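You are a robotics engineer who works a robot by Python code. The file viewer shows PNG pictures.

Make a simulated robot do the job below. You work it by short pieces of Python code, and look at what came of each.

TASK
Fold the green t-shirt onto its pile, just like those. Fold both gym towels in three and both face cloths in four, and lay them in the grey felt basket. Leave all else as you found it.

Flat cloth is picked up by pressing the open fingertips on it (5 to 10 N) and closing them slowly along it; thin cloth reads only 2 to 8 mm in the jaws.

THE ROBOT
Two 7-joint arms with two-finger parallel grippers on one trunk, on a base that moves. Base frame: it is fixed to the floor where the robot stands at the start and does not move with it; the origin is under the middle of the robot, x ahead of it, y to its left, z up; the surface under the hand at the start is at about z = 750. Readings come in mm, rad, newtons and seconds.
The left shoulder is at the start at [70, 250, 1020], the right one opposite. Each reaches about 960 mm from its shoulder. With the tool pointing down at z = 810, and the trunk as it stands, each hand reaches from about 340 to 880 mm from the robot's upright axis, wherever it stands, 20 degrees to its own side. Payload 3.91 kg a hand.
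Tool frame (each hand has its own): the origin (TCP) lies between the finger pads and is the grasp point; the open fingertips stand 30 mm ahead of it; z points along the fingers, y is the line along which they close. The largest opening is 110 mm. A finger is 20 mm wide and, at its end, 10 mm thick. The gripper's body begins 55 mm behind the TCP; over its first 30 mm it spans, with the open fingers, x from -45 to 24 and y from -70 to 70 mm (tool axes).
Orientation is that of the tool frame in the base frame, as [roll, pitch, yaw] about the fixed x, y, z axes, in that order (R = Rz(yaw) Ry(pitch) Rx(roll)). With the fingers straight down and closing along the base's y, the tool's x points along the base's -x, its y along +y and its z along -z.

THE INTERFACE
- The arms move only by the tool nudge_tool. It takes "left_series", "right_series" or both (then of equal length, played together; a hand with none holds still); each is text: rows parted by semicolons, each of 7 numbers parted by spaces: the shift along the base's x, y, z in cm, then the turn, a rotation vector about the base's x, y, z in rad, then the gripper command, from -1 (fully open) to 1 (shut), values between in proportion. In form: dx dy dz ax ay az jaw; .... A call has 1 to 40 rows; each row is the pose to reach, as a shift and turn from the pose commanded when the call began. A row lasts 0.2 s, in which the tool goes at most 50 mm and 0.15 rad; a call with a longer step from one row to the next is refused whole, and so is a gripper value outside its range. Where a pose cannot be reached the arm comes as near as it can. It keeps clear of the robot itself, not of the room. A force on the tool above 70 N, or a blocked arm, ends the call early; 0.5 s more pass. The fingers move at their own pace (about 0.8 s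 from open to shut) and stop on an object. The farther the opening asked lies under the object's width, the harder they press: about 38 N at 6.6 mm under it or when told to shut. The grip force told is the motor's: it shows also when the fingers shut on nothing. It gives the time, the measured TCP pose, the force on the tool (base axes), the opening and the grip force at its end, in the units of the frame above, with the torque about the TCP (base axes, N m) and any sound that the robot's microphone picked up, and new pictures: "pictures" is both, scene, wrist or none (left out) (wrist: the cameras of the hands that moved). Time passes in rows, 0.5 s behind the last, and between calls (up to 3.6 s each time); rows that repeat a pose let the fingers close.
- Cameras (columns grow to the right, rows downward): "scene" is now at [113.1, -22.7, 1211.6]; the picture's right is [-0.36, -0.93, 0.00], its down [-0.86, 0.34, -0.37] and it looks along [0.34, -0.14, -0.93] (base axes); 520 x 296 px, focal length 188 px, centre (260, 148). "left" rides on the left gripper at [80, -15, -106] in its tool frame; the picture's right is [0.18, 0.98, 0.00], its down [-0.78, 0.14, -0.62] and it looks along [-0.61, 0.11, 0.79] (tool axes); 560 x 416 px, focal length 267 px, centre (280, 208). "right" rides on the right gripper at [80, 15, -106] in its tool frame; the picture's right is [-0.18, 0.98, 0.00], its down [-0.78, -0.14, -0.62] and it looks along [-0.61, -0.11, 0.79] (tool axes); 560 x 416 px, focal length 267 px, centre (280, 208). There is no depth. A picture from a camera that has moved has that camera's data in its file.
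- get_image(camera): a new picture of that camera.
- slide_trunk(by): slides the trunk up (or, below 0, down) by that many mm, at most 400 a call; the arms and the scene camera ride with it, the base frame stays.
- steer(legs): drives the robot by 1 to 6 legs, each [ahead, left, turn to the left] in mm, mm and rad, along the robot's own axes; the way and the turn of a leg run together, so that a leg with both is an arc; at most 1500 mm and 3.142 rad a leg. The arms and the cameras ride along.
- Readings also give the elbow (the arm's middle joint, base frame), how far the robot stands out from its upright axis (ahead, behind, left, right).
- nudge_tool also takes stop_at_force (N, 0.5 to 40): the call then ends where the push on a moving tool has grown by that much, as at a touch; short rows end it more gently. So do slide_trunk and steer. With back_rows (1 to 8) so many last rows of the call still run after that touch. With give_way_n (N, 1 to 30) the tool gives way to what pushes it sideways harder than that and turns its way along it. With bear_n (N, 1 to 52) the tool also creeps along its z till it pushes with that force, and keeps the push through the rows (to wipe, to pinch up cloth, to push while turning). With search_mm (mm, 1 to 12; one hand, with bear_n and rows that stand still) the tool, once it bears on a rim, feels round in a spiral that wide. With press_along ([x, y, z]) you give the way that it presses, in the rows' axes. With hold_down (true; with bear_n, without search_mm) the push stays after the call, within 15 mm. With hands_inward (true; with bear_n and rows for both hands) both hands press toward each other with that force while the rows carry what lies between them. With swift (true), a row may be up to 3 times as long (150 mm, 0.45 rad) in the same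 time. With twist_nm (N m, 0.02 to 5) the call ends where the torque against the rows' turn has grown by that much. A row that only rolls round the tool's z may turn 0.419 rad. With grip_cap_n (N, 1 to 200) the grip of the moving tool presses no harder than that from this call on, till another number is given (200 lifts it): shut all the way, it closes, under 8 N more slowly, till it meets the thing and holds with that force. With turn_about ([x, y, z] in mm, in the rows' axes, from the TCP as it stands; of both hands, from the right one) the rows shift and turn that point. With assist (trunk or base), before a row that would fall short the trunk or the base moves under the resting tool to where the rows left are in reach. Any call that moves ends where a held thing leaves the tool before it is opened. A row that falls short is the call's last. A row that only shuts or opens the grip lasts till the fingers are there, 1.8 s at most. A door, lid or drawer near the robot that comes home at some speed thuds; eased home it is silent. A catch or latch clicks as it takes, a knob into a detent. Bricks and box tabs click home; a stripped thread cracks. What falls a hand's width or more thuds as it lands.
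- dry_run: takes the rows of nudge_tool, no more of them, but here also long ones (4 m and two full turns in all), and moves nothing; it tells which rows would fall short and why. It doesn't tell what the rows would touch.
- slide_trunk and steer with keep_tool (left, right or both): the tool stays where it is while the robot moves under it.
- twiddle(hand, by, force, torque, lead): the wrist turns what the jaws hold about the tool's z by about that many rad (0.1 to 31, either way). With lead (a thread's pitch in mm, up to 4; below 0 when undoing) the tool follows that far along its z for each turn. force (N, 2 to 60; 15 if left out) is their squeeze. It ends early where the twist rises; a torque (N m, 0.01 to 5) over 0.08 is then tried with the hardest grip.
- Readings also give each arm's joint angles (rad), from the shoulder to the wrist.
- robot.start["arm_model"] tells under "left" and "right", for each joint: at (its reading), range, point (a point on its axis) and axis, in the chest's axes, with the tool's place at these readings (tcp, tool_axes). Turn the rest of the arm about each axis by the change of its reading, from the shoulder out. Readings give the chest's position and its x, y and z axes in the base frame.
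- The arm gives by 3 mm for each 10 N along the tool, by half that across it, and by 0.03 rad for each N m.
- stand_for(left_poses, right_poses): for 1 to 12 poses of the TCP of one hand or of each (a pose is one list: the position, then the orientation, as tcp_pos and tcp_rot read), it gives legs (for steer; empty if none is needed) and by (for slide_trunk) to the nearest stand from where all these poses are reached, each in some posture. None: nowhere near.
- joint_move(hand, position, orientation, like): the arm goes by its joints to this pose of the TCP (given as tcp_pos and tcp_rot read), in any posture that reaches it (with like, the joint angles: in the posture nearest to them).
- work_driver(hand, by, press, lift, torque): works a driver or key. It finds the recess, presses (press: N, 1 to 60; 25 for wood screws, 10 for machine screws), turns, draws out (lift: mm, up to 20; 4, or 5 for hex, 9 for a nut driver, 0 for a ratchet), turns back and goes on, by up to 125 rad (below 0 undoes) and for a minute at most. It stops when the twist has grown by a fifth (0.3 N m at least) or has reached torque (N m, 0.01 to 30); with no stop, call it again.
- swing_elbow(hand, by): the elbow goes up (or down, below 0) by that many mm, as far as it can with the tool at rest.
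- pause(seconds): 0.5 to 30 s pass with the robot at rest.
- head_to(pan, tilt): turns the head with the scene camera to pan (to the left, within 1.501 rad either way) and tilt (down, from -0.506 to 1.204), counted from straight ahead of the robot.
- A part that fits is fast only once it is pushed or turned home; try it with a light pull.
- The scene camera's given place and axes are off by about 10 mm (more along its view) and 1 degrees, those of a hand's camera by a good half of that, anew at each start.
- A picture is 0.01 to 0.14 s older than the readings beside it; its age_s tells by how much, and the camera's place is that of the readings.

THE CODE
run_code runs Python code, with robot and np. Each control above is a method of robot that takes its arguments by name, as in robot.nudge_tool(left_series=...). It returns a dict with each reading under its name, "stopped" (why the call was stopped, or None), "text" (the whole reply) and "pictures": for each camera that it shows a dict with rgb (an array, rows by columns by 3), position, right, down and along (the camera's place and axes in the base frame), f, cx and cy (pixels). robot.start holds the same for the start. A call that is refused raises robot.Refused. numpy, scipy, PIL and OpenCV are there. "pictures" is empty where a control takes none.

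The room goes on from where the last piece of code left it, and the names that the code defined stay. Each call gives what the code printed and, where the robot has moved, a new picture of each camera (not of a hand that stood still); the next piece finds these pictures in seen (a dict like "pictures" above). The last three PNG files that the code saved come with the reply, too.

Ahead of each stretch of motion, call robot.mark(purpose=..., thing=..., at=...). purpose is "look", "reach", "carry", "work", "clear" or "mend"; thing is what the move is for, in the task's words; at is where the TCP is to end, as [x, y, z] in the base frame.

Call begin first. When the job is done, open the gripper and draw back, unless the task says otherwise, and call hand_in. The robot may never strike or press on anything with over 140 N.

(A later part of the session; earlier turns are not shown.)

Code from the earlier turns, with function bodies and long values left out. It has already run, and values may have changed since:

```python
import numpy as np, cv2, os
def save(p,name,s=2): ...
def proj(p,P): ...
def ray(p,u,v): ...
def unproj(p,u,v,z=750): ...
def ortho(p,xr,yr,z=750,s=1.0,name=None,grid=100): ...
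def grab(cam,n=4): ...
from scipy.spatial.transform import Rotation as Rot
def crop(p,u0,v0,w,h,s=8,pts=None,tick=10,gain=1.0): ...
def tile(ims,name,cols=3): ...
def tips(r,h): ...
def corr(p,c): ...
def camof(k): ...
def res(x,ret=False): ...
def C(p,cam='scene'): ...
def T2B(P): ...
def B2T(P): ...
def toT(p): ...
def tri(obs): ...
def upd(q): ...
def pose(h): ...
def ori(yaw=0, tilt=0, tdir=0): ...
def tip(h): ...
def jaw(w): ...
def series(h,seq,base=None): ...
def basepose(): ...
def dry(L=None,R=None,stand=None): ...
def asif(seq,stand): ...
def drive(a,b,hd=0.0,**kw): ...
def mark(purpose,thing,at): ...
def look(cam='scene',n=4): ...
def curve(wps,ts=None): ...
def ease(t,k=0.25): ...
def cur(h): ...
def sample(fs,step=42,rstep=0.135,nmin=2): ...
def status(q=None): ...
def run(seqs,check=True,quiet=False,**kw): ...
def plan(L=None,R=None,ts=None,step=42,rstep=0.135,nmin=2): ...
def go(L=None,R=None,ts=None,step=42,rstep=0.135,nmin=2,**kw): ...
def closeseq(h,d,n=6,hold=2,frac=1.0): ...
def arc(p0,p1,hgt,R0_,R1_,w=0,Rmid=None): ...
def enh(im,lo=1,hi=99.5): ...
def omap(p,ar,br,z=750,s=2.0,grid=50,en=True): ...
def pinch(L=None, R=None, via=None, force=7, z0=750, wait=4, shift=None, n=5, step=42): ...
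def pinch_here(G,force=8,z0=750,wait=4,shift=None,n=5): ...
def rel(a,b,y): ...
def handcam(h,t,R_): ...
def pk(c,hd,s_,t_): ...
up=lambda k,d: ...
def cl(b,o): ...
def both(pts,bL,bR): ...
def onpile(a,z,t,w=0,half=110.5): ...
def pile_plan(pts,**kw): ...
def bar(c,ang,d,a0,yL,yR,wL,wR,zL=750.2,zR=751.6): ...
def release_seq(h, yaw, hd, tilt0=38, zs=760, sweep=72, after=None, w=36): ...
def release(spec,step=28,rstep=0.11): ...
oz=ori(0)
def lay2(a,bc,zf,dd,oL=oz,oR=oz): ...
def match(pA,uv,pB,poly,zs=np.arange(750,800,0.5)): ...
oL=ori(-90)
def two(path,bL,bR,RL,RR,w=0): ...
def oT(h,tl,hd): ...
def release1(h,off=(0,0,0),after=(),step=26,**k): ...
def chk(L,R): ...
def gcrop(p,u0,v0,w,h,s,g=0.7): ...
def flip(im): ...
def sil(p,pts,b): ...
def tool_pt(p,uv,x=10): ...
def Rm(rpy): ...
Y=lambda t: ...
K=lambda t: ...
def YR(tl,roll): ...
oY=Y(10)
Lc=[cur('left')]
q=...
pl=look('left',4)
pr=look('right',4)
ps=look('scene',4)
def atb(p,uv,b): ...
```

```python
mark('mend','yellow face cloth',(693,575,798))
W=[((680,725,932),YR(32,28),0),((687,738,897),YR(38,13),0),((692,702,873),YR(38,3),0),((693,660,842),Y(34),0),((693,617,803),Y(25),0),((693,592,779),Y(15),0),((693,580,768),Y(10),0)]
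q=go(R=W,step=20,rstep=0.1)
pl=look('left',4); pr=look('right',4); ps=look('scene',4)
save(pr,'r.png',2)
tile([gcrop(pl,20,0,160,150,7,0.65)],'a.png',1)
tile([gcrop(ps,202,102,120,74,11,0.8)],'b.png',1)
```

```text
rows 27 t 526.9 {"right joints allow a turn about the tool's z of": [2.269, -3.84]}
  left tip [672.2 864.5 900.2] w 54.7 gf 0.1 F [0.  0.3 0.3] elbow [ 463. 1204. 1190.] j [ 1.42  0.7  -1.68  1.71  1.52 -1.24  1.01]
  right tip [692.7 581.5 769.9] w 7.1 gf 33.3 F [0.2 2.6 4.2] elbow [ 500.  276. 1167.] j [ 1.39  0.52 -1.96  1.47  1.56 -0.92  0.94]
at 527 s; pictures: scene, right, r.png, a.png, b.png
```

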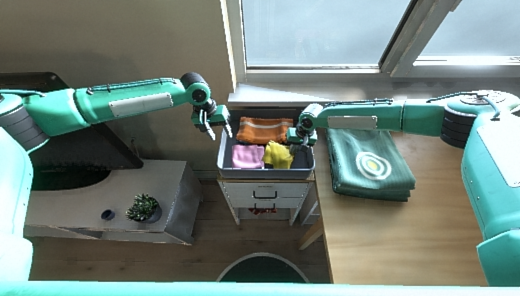

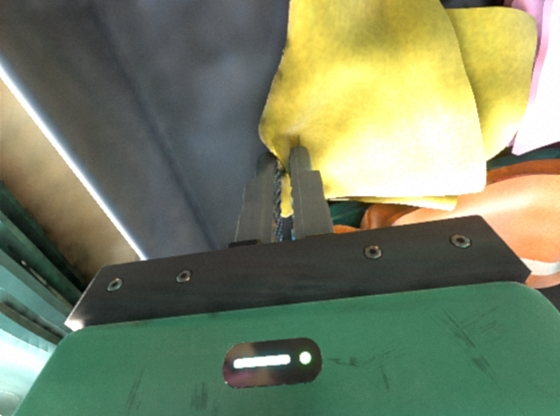

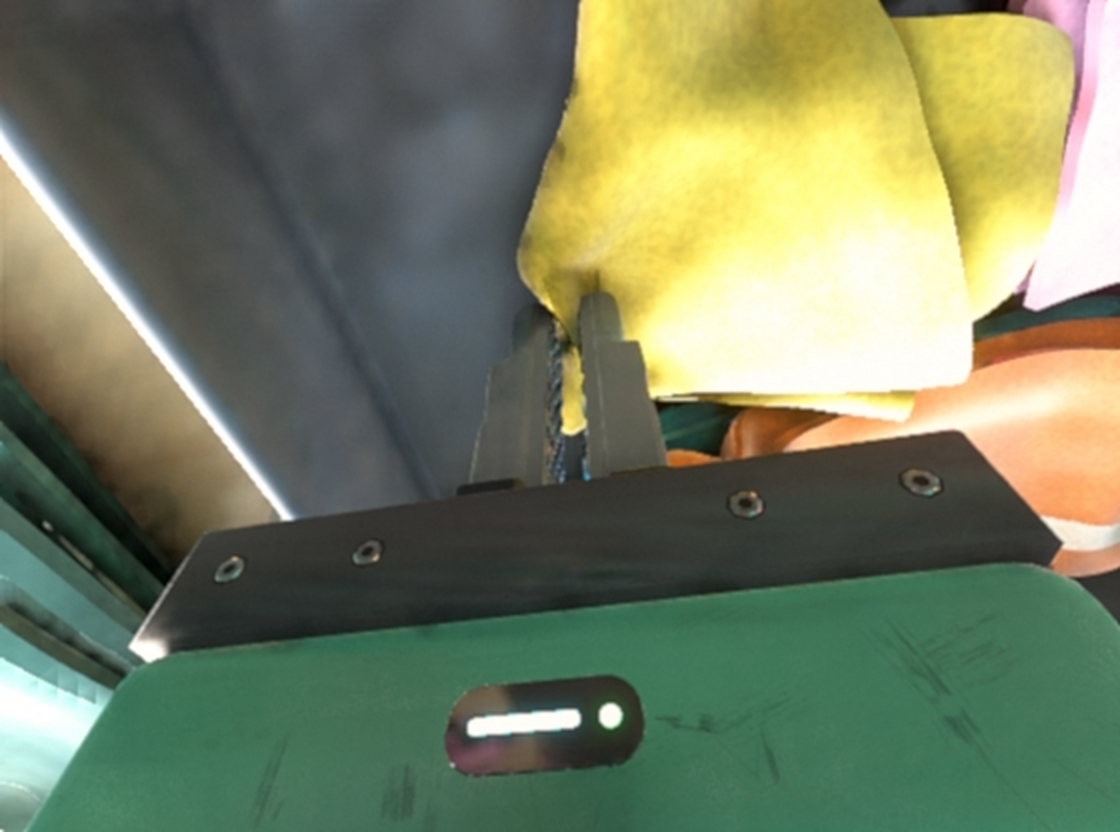

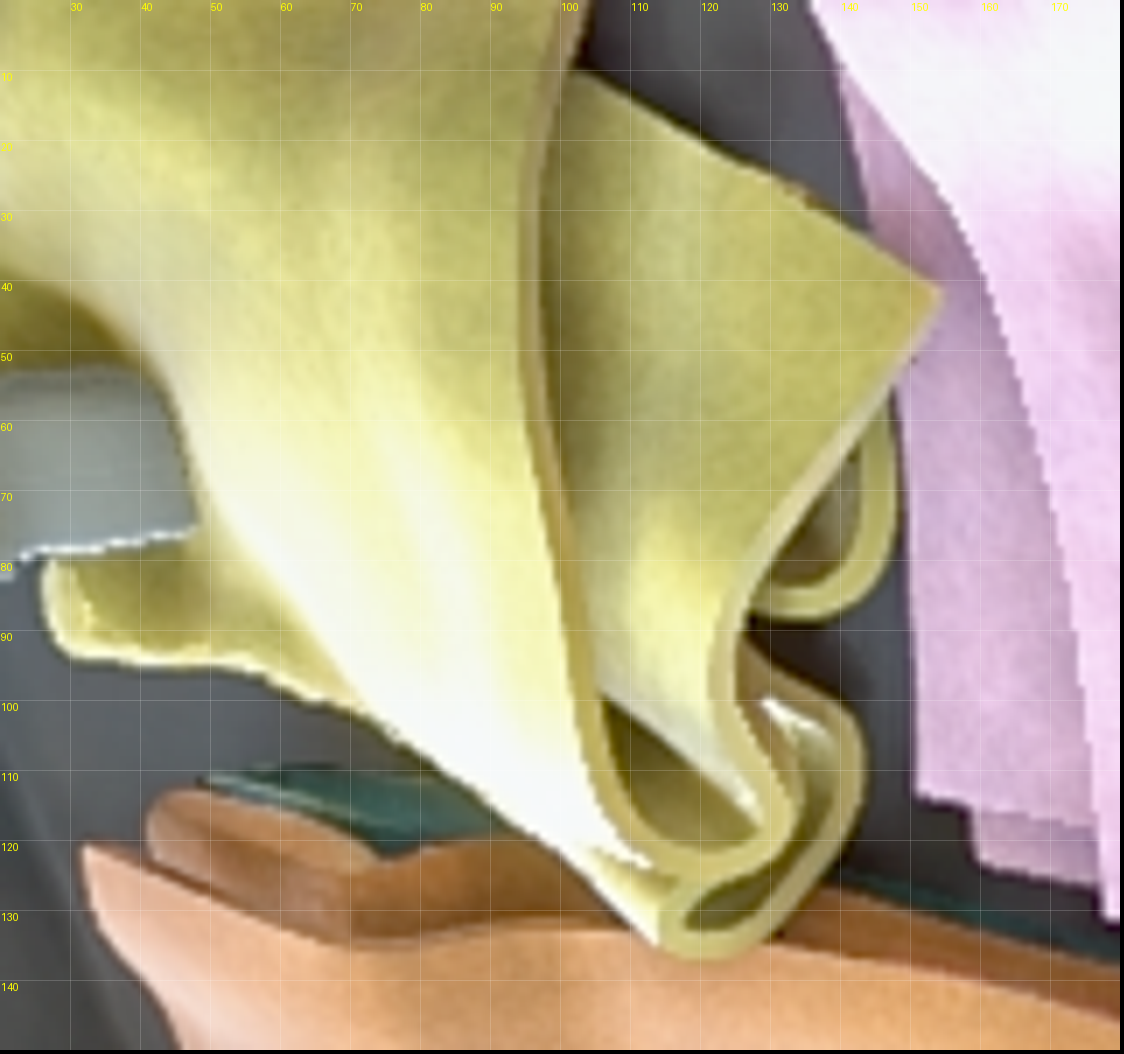

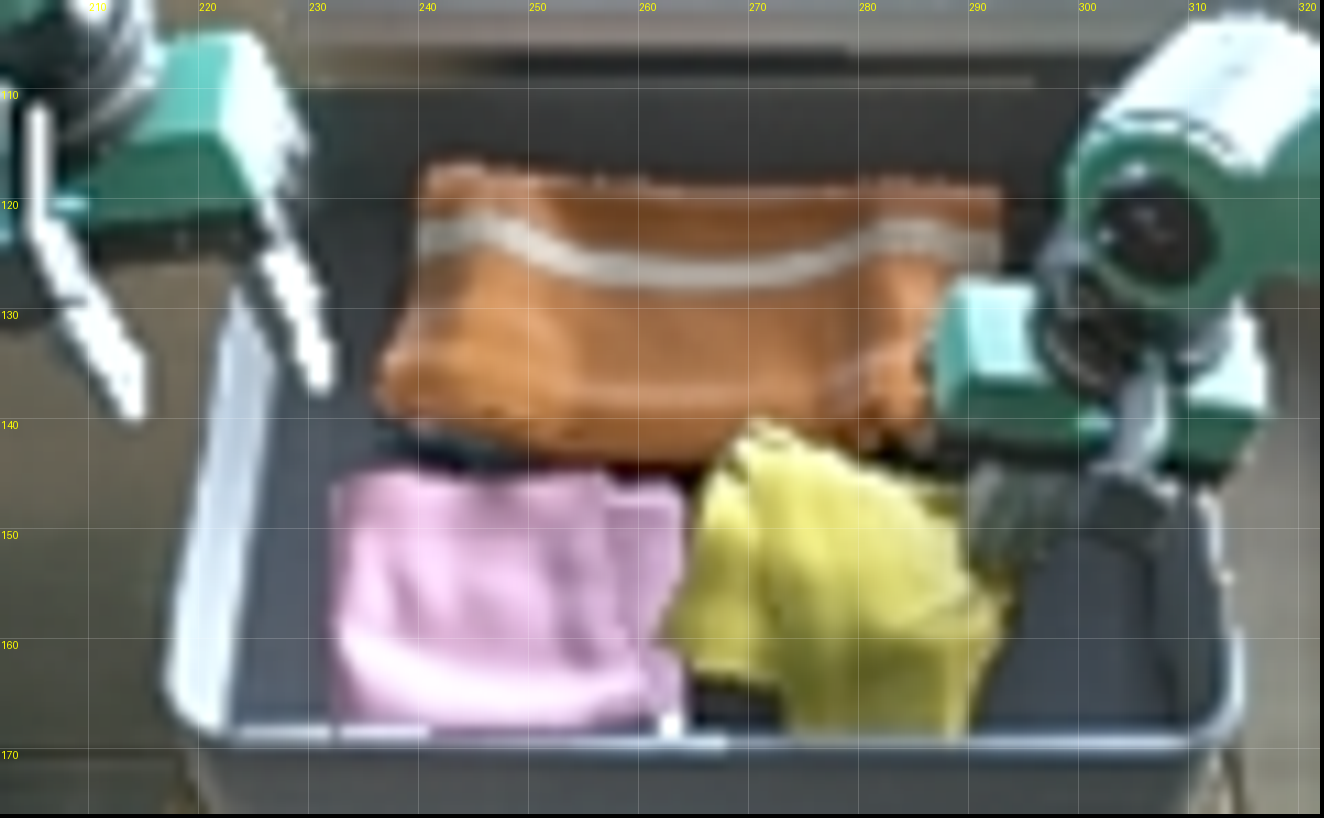

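```python
def H(yaw,roll,tilt):
    Rb=Rot.from_euler('z',yaw,degrees=True).as_matrix()@Rot.from_euler('y',-roll,degrees=True).as_matrix()@oz
    t=np.radians(yaw-90); ax=np.array([np.sin(t),-np.cos(t),0])
    return Rot.from_rotvec(ax*np.radians(tilt)).as_matrix()@Rb
print(np.round(H(180,0,10)-ori(180,10,90),3).max())
W1=[((688,600,822),YR(12,8),0),((682,630,900),H(5,30,-12),0),((700,650,945),H(50,42,-5),0),((735,685,952),H(100,42,12),0),((762,718,945),H(137,42,25),0)]
W2=[((755,712,912),H(139,38,32),0),((725,678,875),H(146,31,33),0),((690,640,835),H(157,21,29),0),((660,607,797),H(169,10,20),0),((642,588,777),H(177,3,13),0),((636,581,769),H(180,0,10),0)]
Lw=[((640,930,915),K(16),55)]
pp=plan(L=Lw,R=W1,step=30,rstep=0.13); n=len(pp['right']); print(n)
idx=np.linspace(0,n-1,30).round().astype(int)
print(dry([pp['left'][i] for i in idx]+Lw*len(W2),[pp['right'][i] for i in idx]+W2)['text'])
for t_,R_,w_ in W1+W2:
    t_=np.array(t_,float); cam=t_+R_@np.array([80,15,-136]); print(t_,'cam',np.round(cam),'wrist',np.round(t_-R_[:,2]*250),'minbody',np.round(min((t_+R_@np.array([x,y,-85]))[2] for x in(-45,24) for y in(-70,70))))
```

```text
0.0
32
every row is in reach
[688. 600. 822.] cam [590. 586. 946.] wrist [ 654.  548. 1064.] minbody 887.0
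[682. 630. 900.] cam [545. 617. 979.] wrist [ 561.  574. 1112.] minbody 946.0
[700. 650. 945.] cam [595. 542. 994.] wrist [ 605.  511. 1130.] minbody 986.0
[735. 685. 952.] cam [737. 533. 995.] wrist [ 726.  514. 1134.] minbody 984.0
[762. 718. 945.] cam [849. 591. 982.] wrist [ 831.  546. 1113.] minbody 958.0
[755. 712. 912.] cam [837. 583. 953.] wrist [ 803.  532. 1079.] minbody 919.0
[725. 678. 875.] cam [810. 556. 930.] wrist [ 766.  509. 1055.] minbody 888.0
[690. 640. 835.] cam [780. 536. 914.] wrist [ 728.  501. 1039.] minbody 863.0
[660. 607. 797.] cam [750. 533. 905.] wrist [ 687.  516. 1028.] minbody 848.0
[642. 588. 777.] cam [727. 539. 902.] wrist [ 652.  531. 1020.] minbody 843.0
[636. 581. 769.] cam [716. 543. 900.] wrist [ 636.  538. 1015.] minbody 841.0
at 527 s; pictures: scene
```

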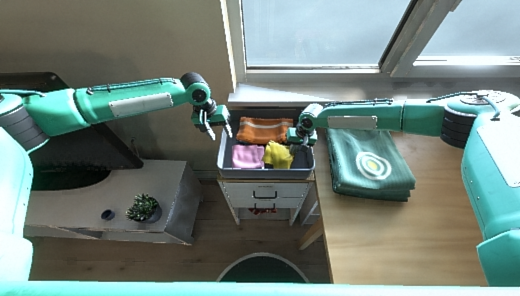

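```python
mark('mend','yellow face cloth',(770,697,965))
q=go(R=W1,step=30,rstep=0.14)
pl=look('left',4); pr=look('right',4); ps=look('scene',4)
save(pl,'l.png',2); save(pr,'r.png',2)
tile([gcrop(ps,202,92,120,84,11,0.8)],'b.png',1)
```

```text
rows 30 t 533.2 {"right joints allow a turn about the tool's z of": [5.236, -0.873]}
  left tip [672.4 864.4 900.1] w 54.7 gf 0.1 F [-0.2  0.2 -0.9] elbow [ 463. 1204. 1187.] j [ 1.41  0.7  -1.66  1.72  1.51 -1.25  1.01]
  right tip [761.8 717.2 943.1] w 6.5 gf 30.5 F [-0.2  0.2  0. ] elbow [ 525.  344. 1155.] j [ 1.35  0.35 -1.56  1.04  2.27 -1.22 -2.08]
at 534 s; pictures: scene, right, l.png, r.png, b.png
```

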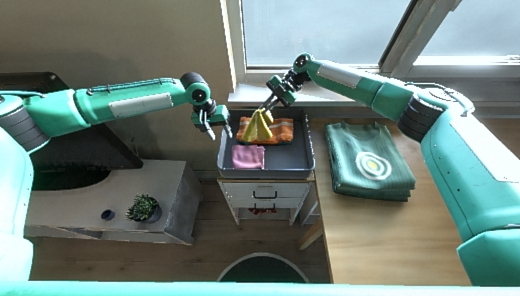

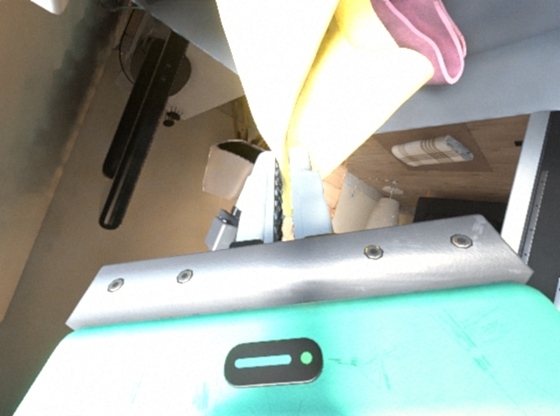

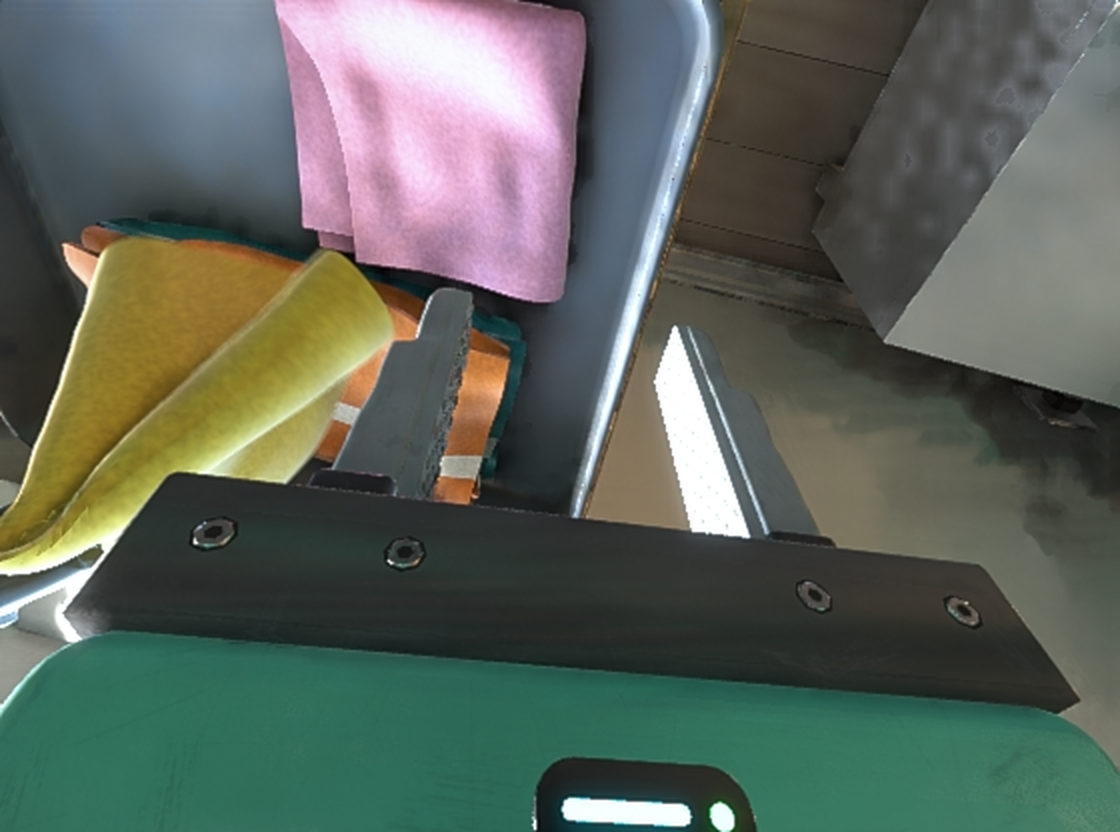

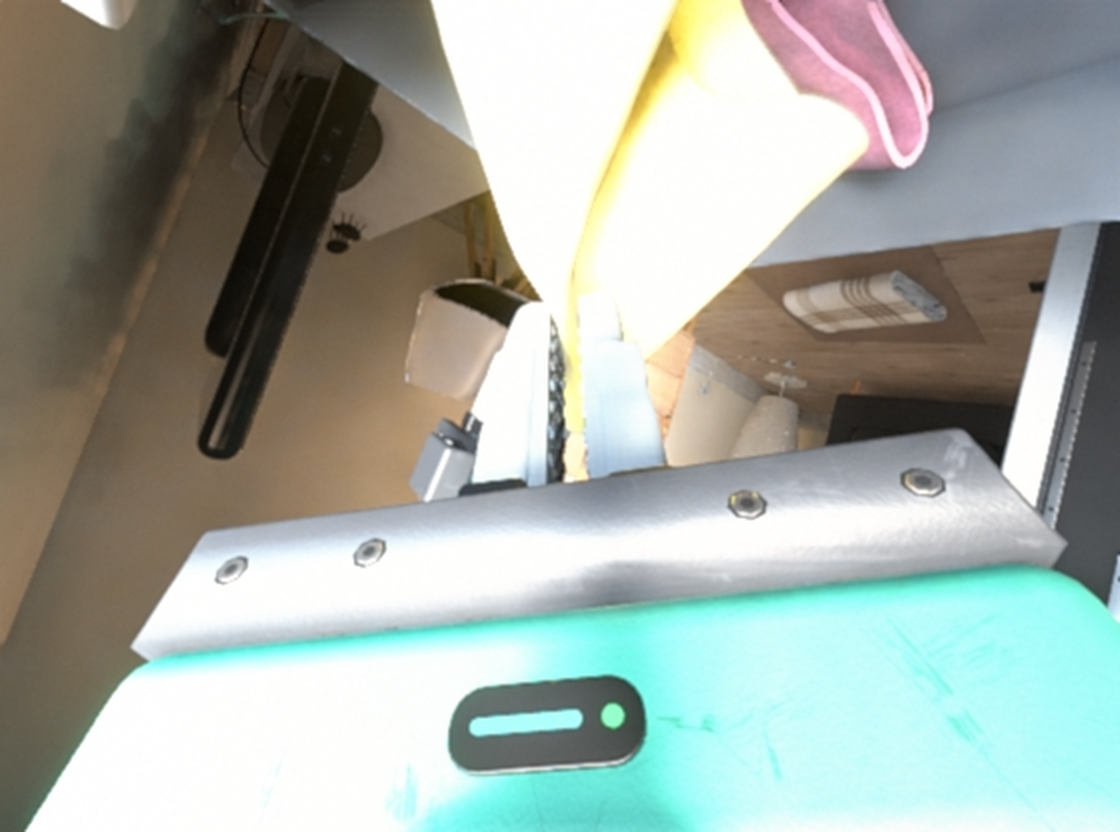

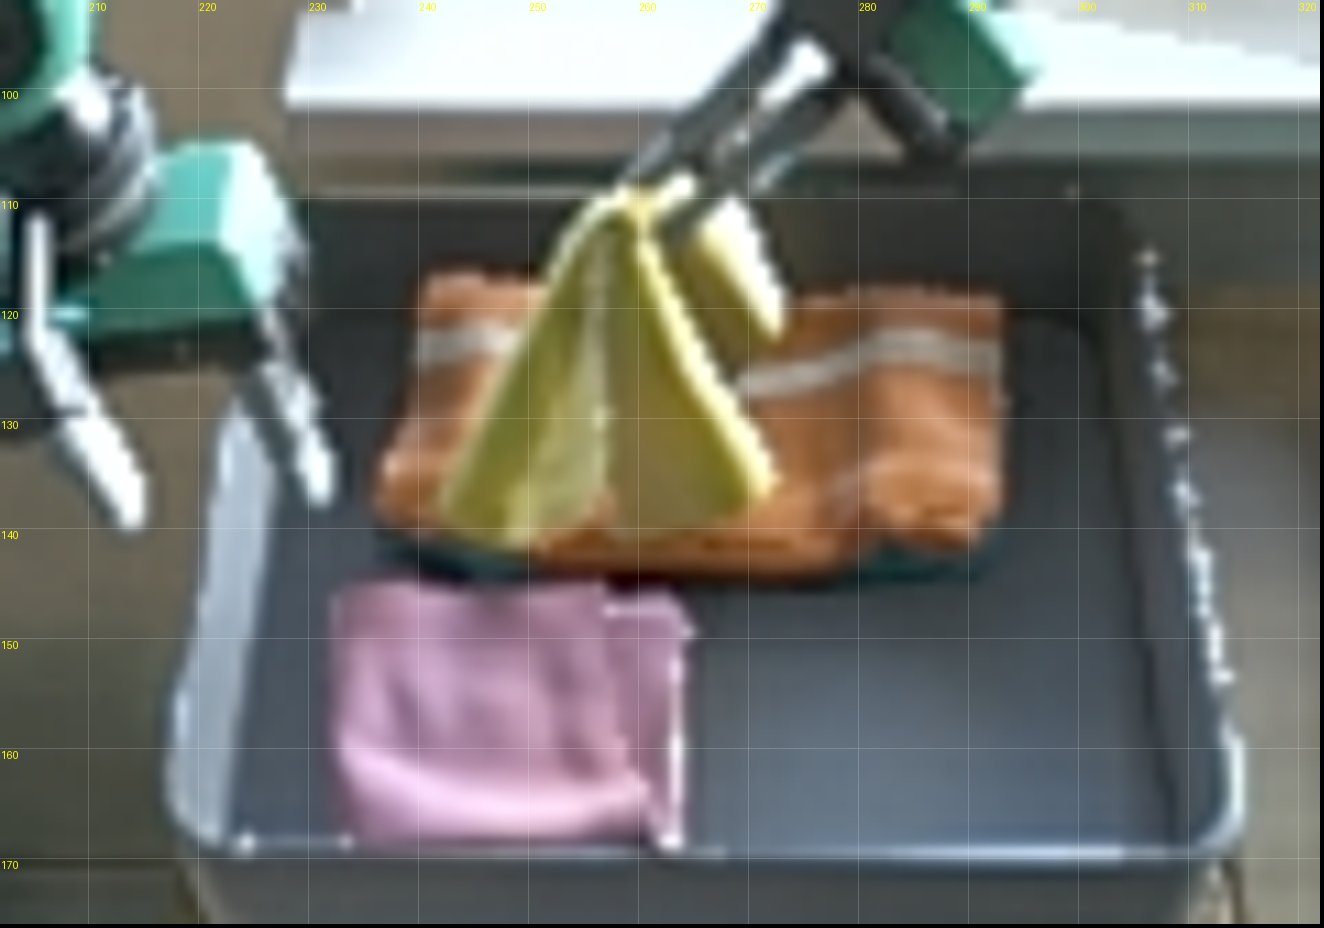

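```python
mark('mend','yellow face cloth',(245,305,1010))
W=[((715,705,985),H(105,42,12),0),((600,700,992),H(50,42,3),0),((500,705,990),H(0,42,0),0)]
q=go(L=[((590,900,945),ori(-45,5,-90),46),((490,920,950),oL,42)],R=W,step=40,rstep=0.145)
if not q['stopped']: q=drive(-113,310,0)
status()
pl=look('left',3); pr=look('right',3); ps=look('scene',4)
save(pl,'l.png',2); save(ps,'s.png',3)
```

```text
rows 23 t 539.9 {"left joints allow a turn about the tool's z of": [2.793, -3.142], "right joints allow a turn about the tool's z of": [1.047, -3.665]}
  left tip [489.8 919.5 950. ] w 42.8 gf 0.0 F [0.2 0.  0. ] elbow [ 397. 1275. 1230.] j [ 1.55  0.95 -1.77  2.32  1.41 -1.42 -0.19]
  right tip [500.  704.7 990.3] w 4.8 gf 24.7 F [ 0.1  0.2 -0.7] elbow [ 545.  392. 1206.] j [ 1.5   0.22 -1.81  2.38  0.73 -1.86  2.12]
drive None [-116.971  301.517   -0.013]
  left tip [292.6 505.6 950.3] w 42.8 gf 0.0 F [-0.1 -0.5 -0.4] elbow [ 204.  862. 1230.] j [ 1.55  0.95 -1.77  2.32  1.41 -1.42 -0.19]
  right tip [300.1 290.5 990.4] w 4.8 gf 24.5 F [ 0.1 -0.1 -0.6] elbow [ 341.  -22. 1206.] j [ 1.5   0.22 -1.81  2.38  0.73 -1.86  2.12]
at 545 s; pictures: scene, right, left, l.png, s.png
```

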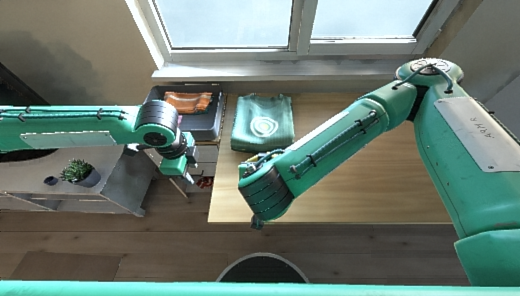

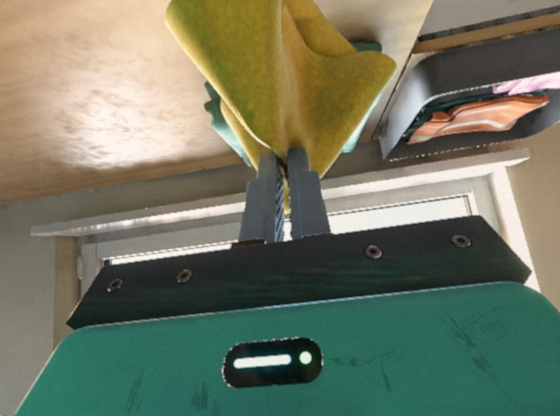

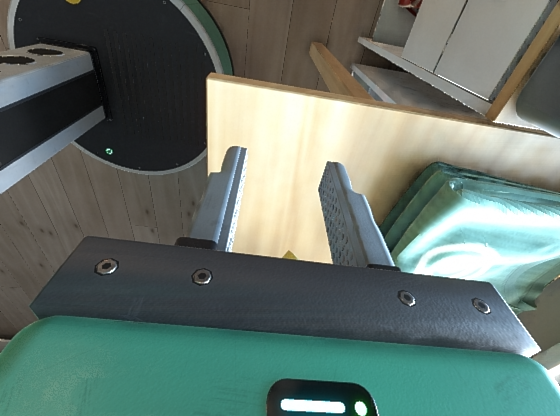

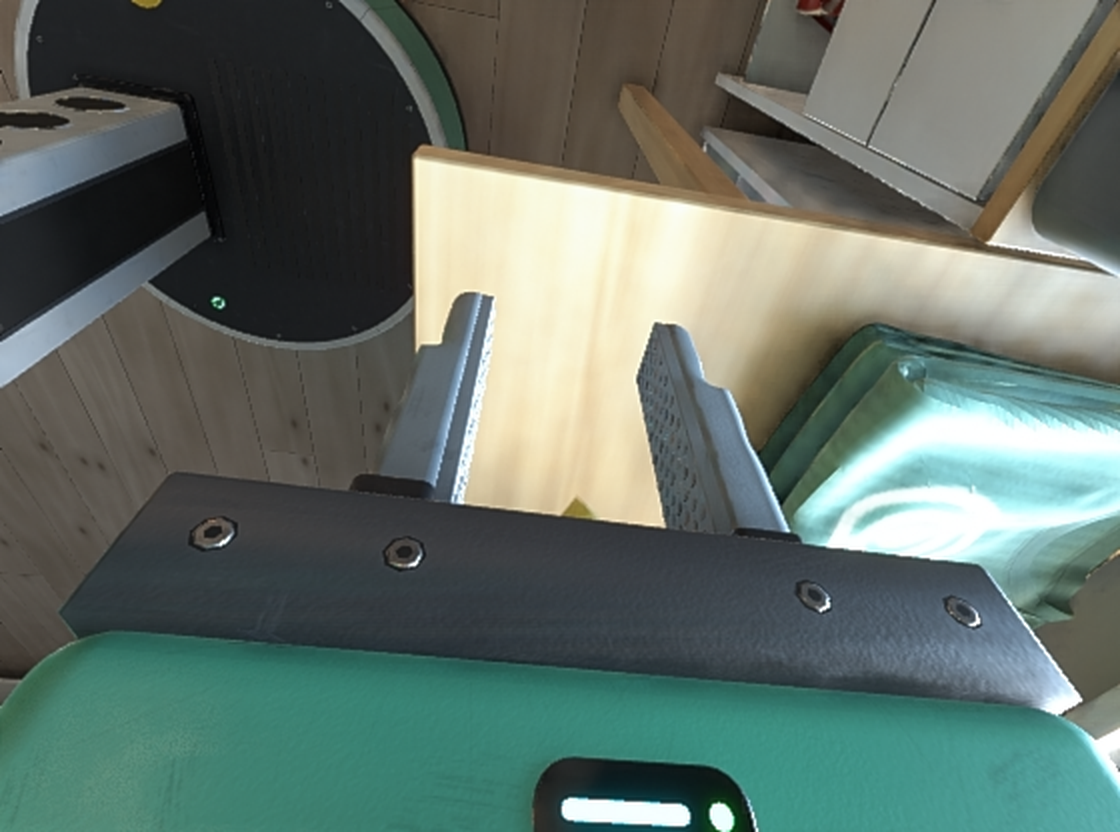

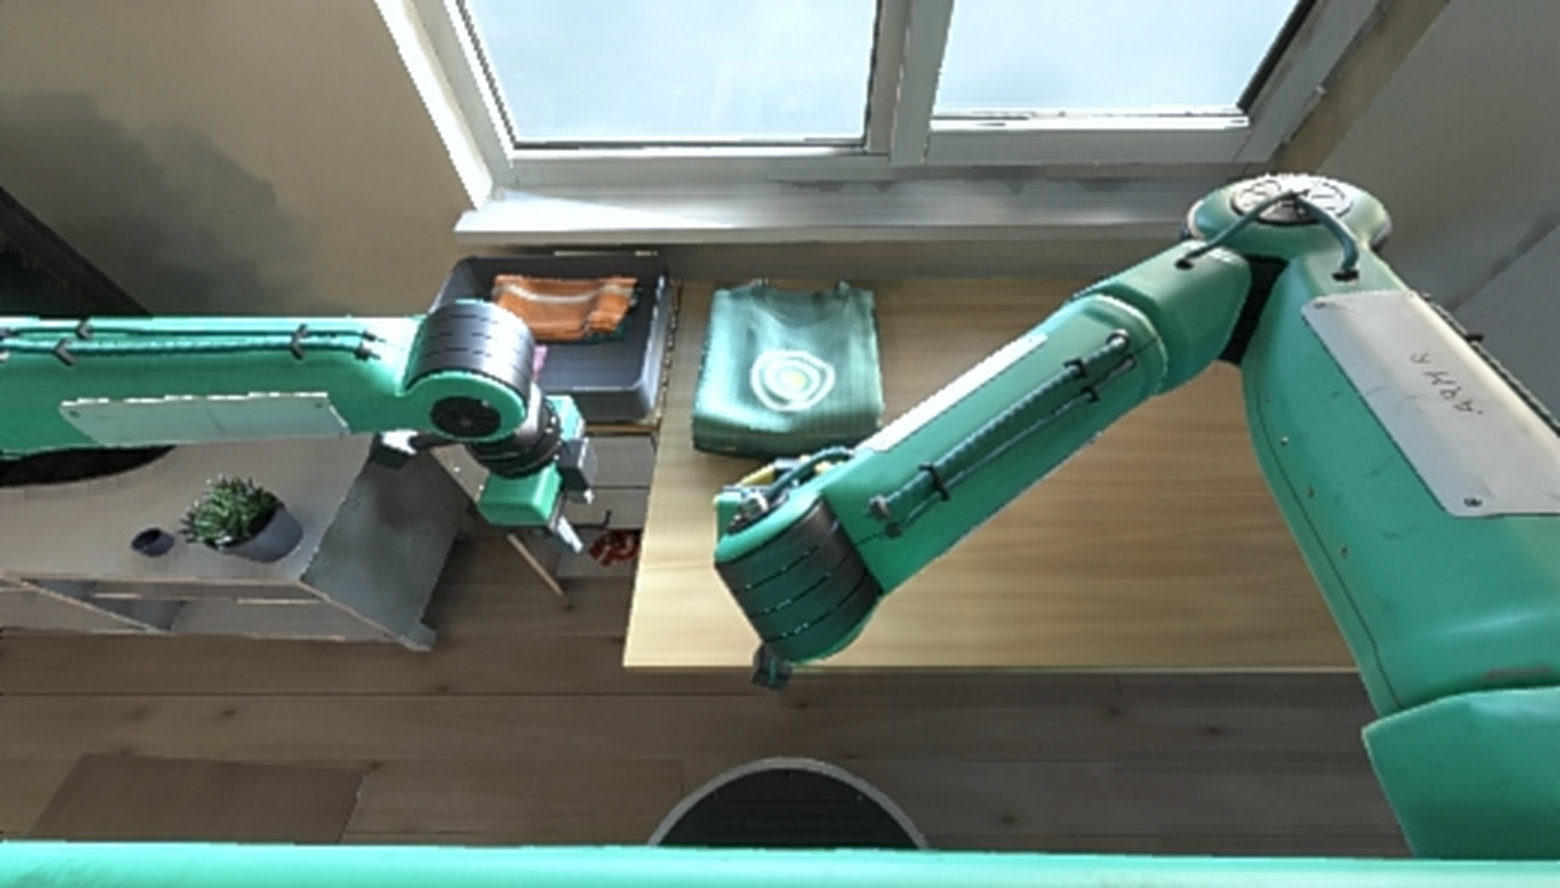

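```python
mark('mend','yellow face cloth',(400,295,798))
W=[((278,293,915),H(0,42,0),0),((332,295,870),H(0,22,0),0),((368,295,843),H(0,2,0),0),((388,295,803),H(0,-4,0),0),((398,295,770),H(0,-4,0),0)]
q=go(L=[((345,490,880),oL,42)],R=W,step=22,rstep=0.1)
pl=look('left',3); pr=look('right',3); ps=look('scene',4)
save(pr,'r.png',2); save(pl,'l.png',2)
tile([omap(p,(200,480),(140,450),z=756,s=2) for p in (ps,pl,pr)],'m.png',3)
```

```text
rows 23 t 549.5 {"left joints allow a turn about the tool's z of": [2.793, -3.316], "right joints allow a turn about the tool's z of": [1.745, -4.363]}
  left tip [345.3 490.8 879.8] w 42.8 gf 0.1 F [-0.4 -0.6 -0.1] elbow [ 234.  832. 1196.] j [ 1.43  0.84 -1.81  2.11  1.31 -1.32 -0.25]
  right tip [398.5 296.2 771.8] w 4.8 gf 24.3 F [0.2 1.2 5.4] elbow [ 324.  -37. 1131.] j [ 1.31  0.26 -1.88  1.55  1.38 -1.22  1.34]
at 550 s; pictures: scene, right, left, r.png, l.png, m.png
```

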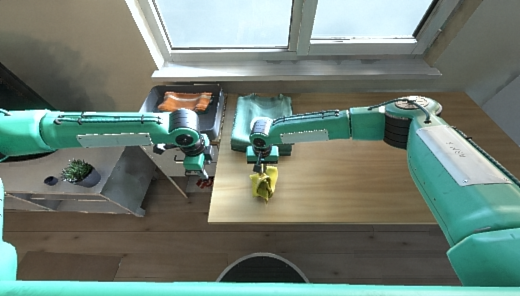

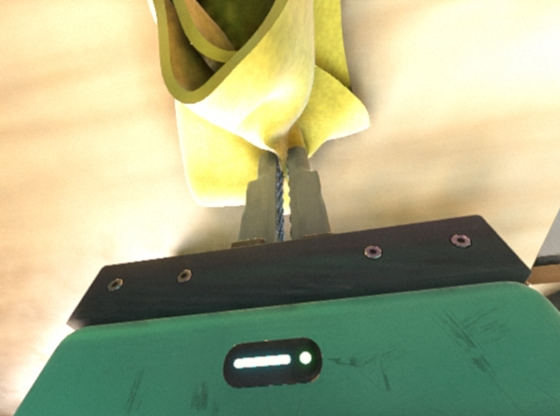

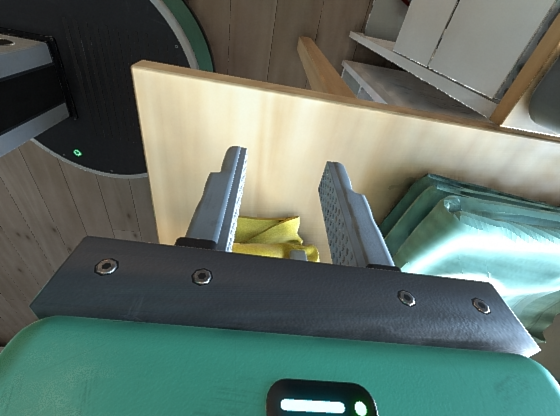

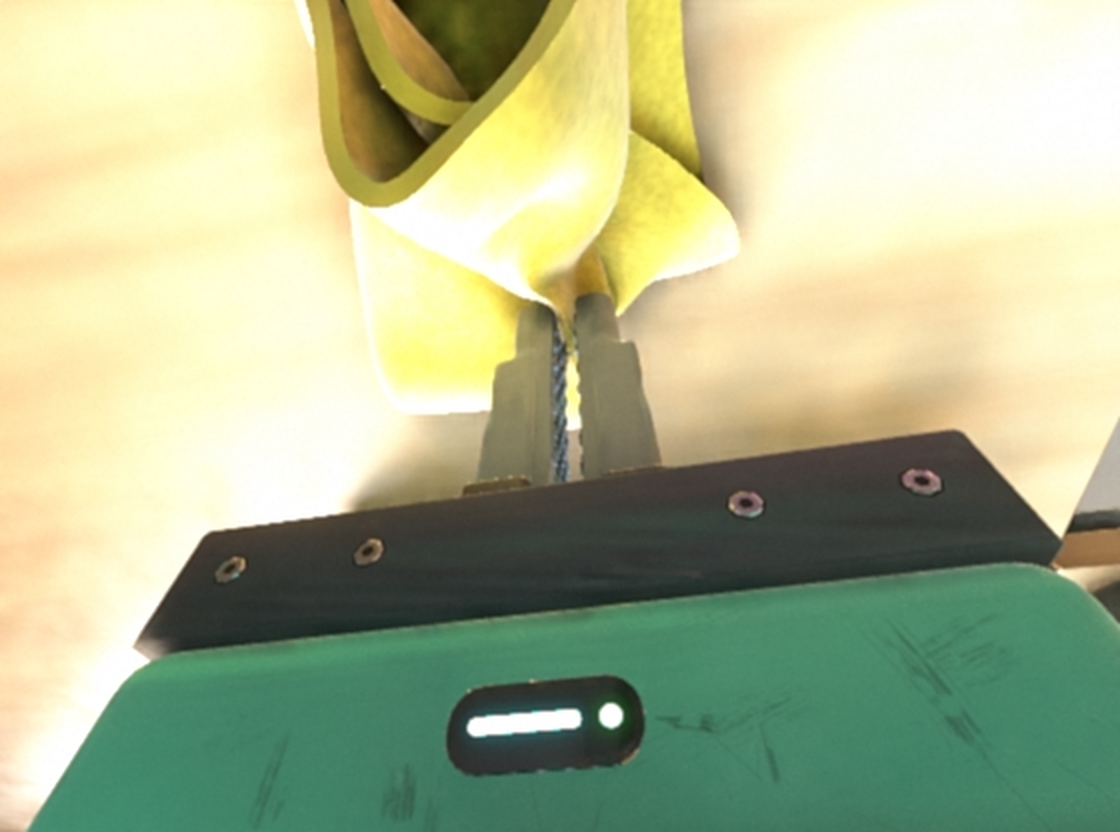

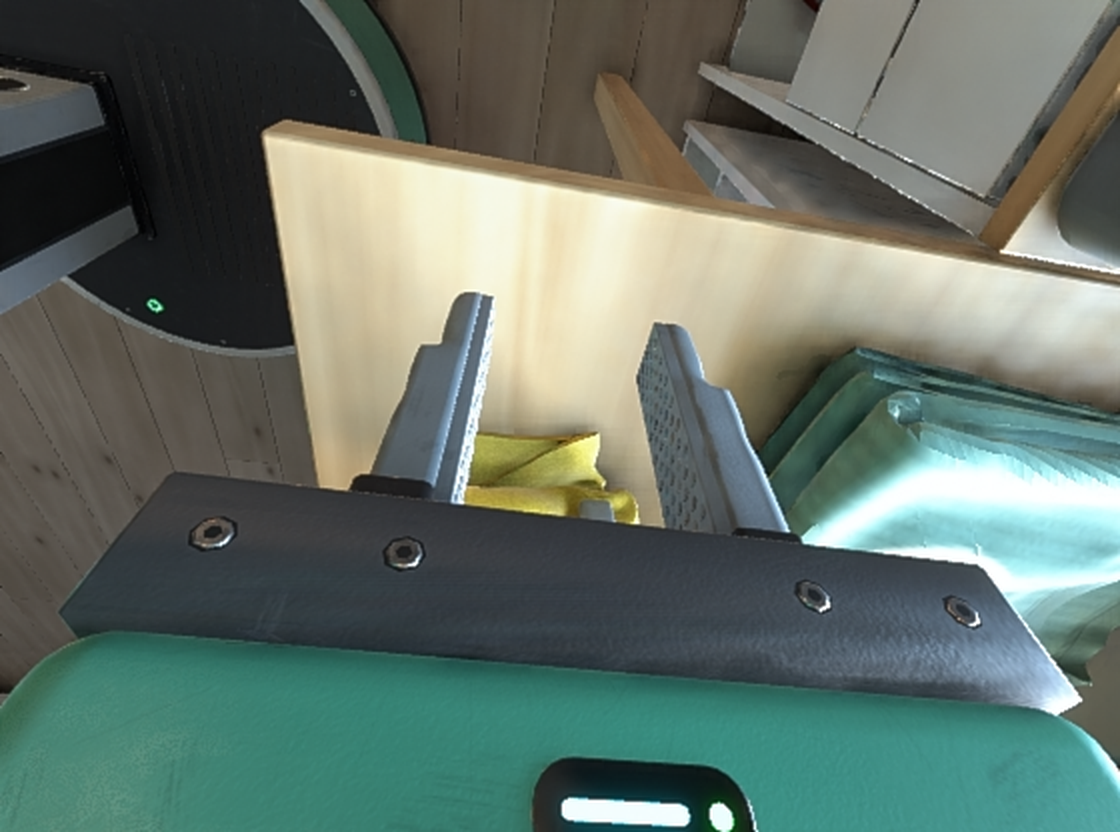

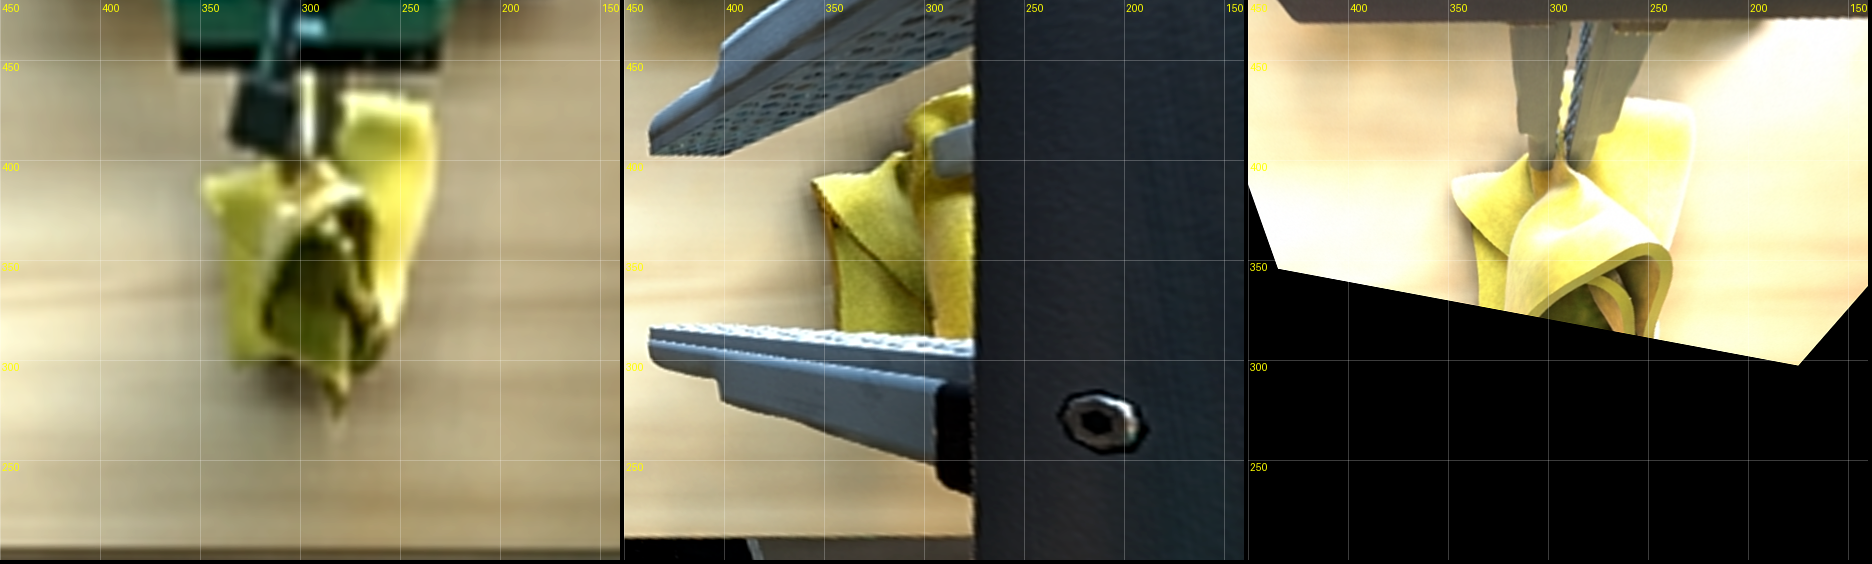

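```python
t0=tip('right'); Rr=pose('right')[1]
mark('mend','yellow face cloth',(350,255,900))
rows=[(t0+[0,0,3],Rr,14),(t0+[0,0,6],Rr,30),(t0+[0,0,12],Rr,42)]
w2=[rows[-1],((398,290,830),oz,42),((350,255,875),oz,42)]
q=run({'right':rows+sample({'right':curve(w2)},step=30)['right']})
pl=look('left',4); pr=look('right',4); ps=look('scene',6)
save(pr,'r.png',2)
tile([omap(p,(220,470),(170,420),z=756,s=2.5) for p in (ps,pl,pr)],'m.png',3)
```

```text
rows 9 t 551.9 {"right joints allow a turn about the tool's z of": [1.745, -4.538]}
  left tip [345.5 490.3 879.7] w 42.8 gf 0.0 F [-0.1 -0.6  0.1] elbow [ 234.  832. 1195.] j [ 1.44  0.84 -1.81  2.11  1.31 -1.33 -0.25]
  right tip [350.3 253.5 873.5] w 42.2 gf 0.0 F [0.  0.1 0.1] elbow [ 316. -103. 1195.] j [ 1.47  0.43 -1.85  1.95  1.35 -1.31  1.55]
at 552 s; pictures: scene, right, r.png, m.png
```

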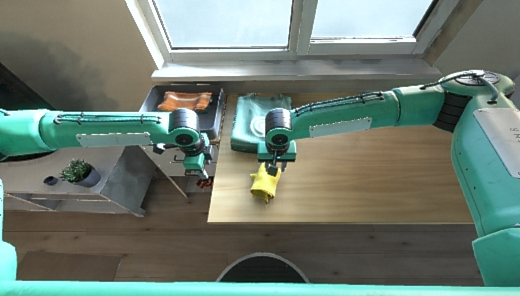

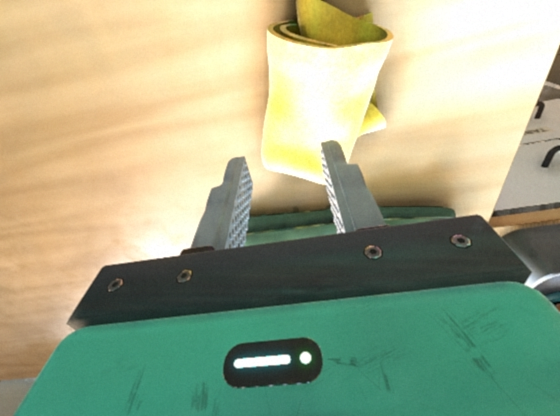

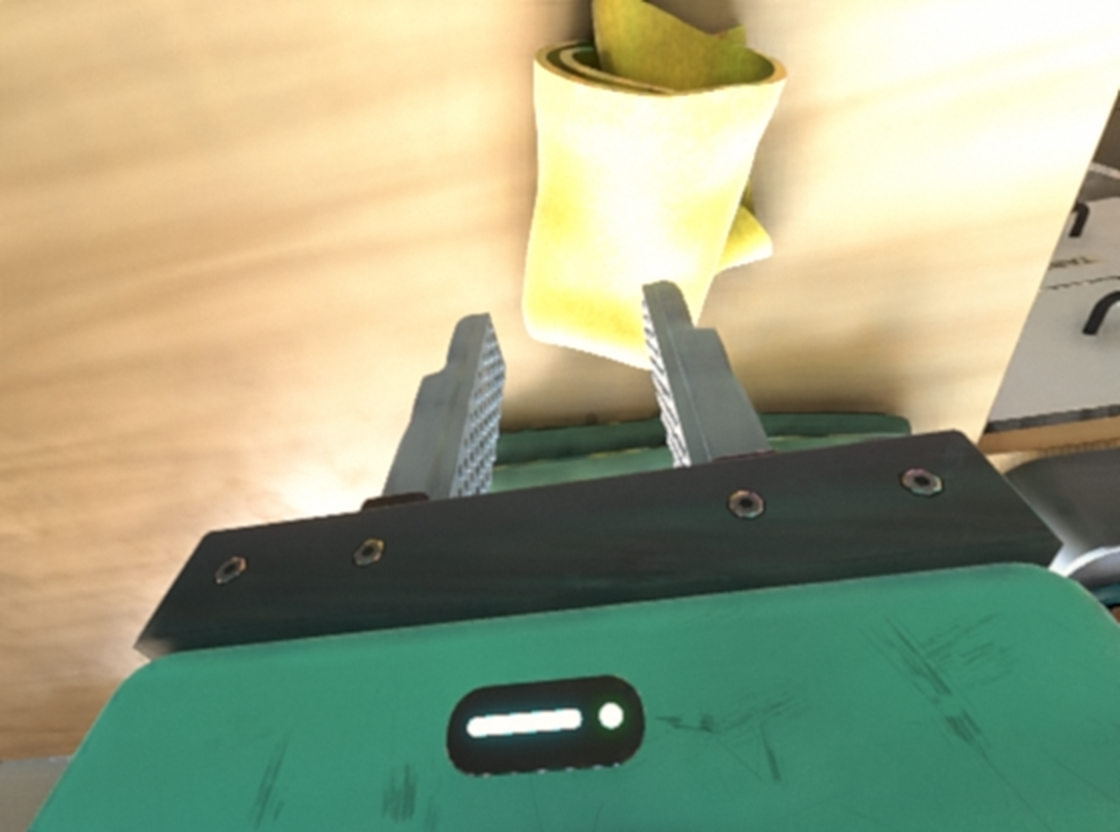

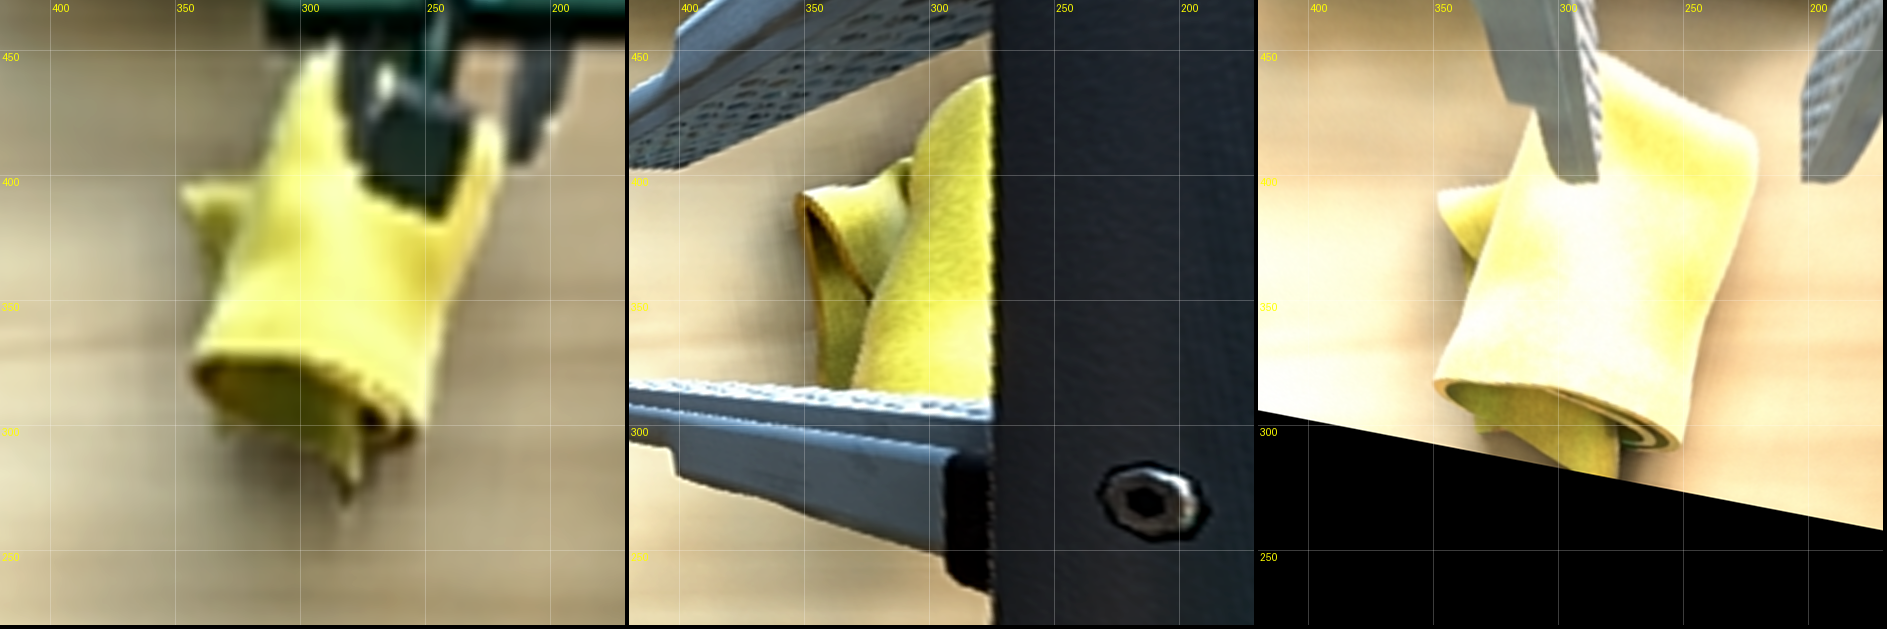

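```python
mark('mend','yellow face cloth',(285,283,860))
prA=pr
q=go(R=[((283,283,828),oz,42)],step=30)
pr=look('right',5); ps=look('scene',4)
save(pr,'r.png',2)
tile([gcrop(pr,190,60,200,160,6,1.0)],'a.png',1)
```

```text
rows 4 t 553.2 {"right joints allow a turn about the tool's z of": [1.745, -4.887]}
  left tip [345.3 490.4 879.7] w 42.8 gf 0.0 F [-0.2 -0.2  0.2] elbow [ 234.  833. 1196.] j [ 1.43  0.84 -1.81  2.11  1.31 -1.32 -0.25]
  right tip [282.  284.  827.8] w 42.2 gf 0.1 F [ 0.2 -0.1  0.3] elbow [ 323.  -68. 1159.] j [ 1.38  0.34 -1.92  2.02  1.21 -1.29  1.76]
at 553 s; pictures: scene, right, r.png, a.png
```

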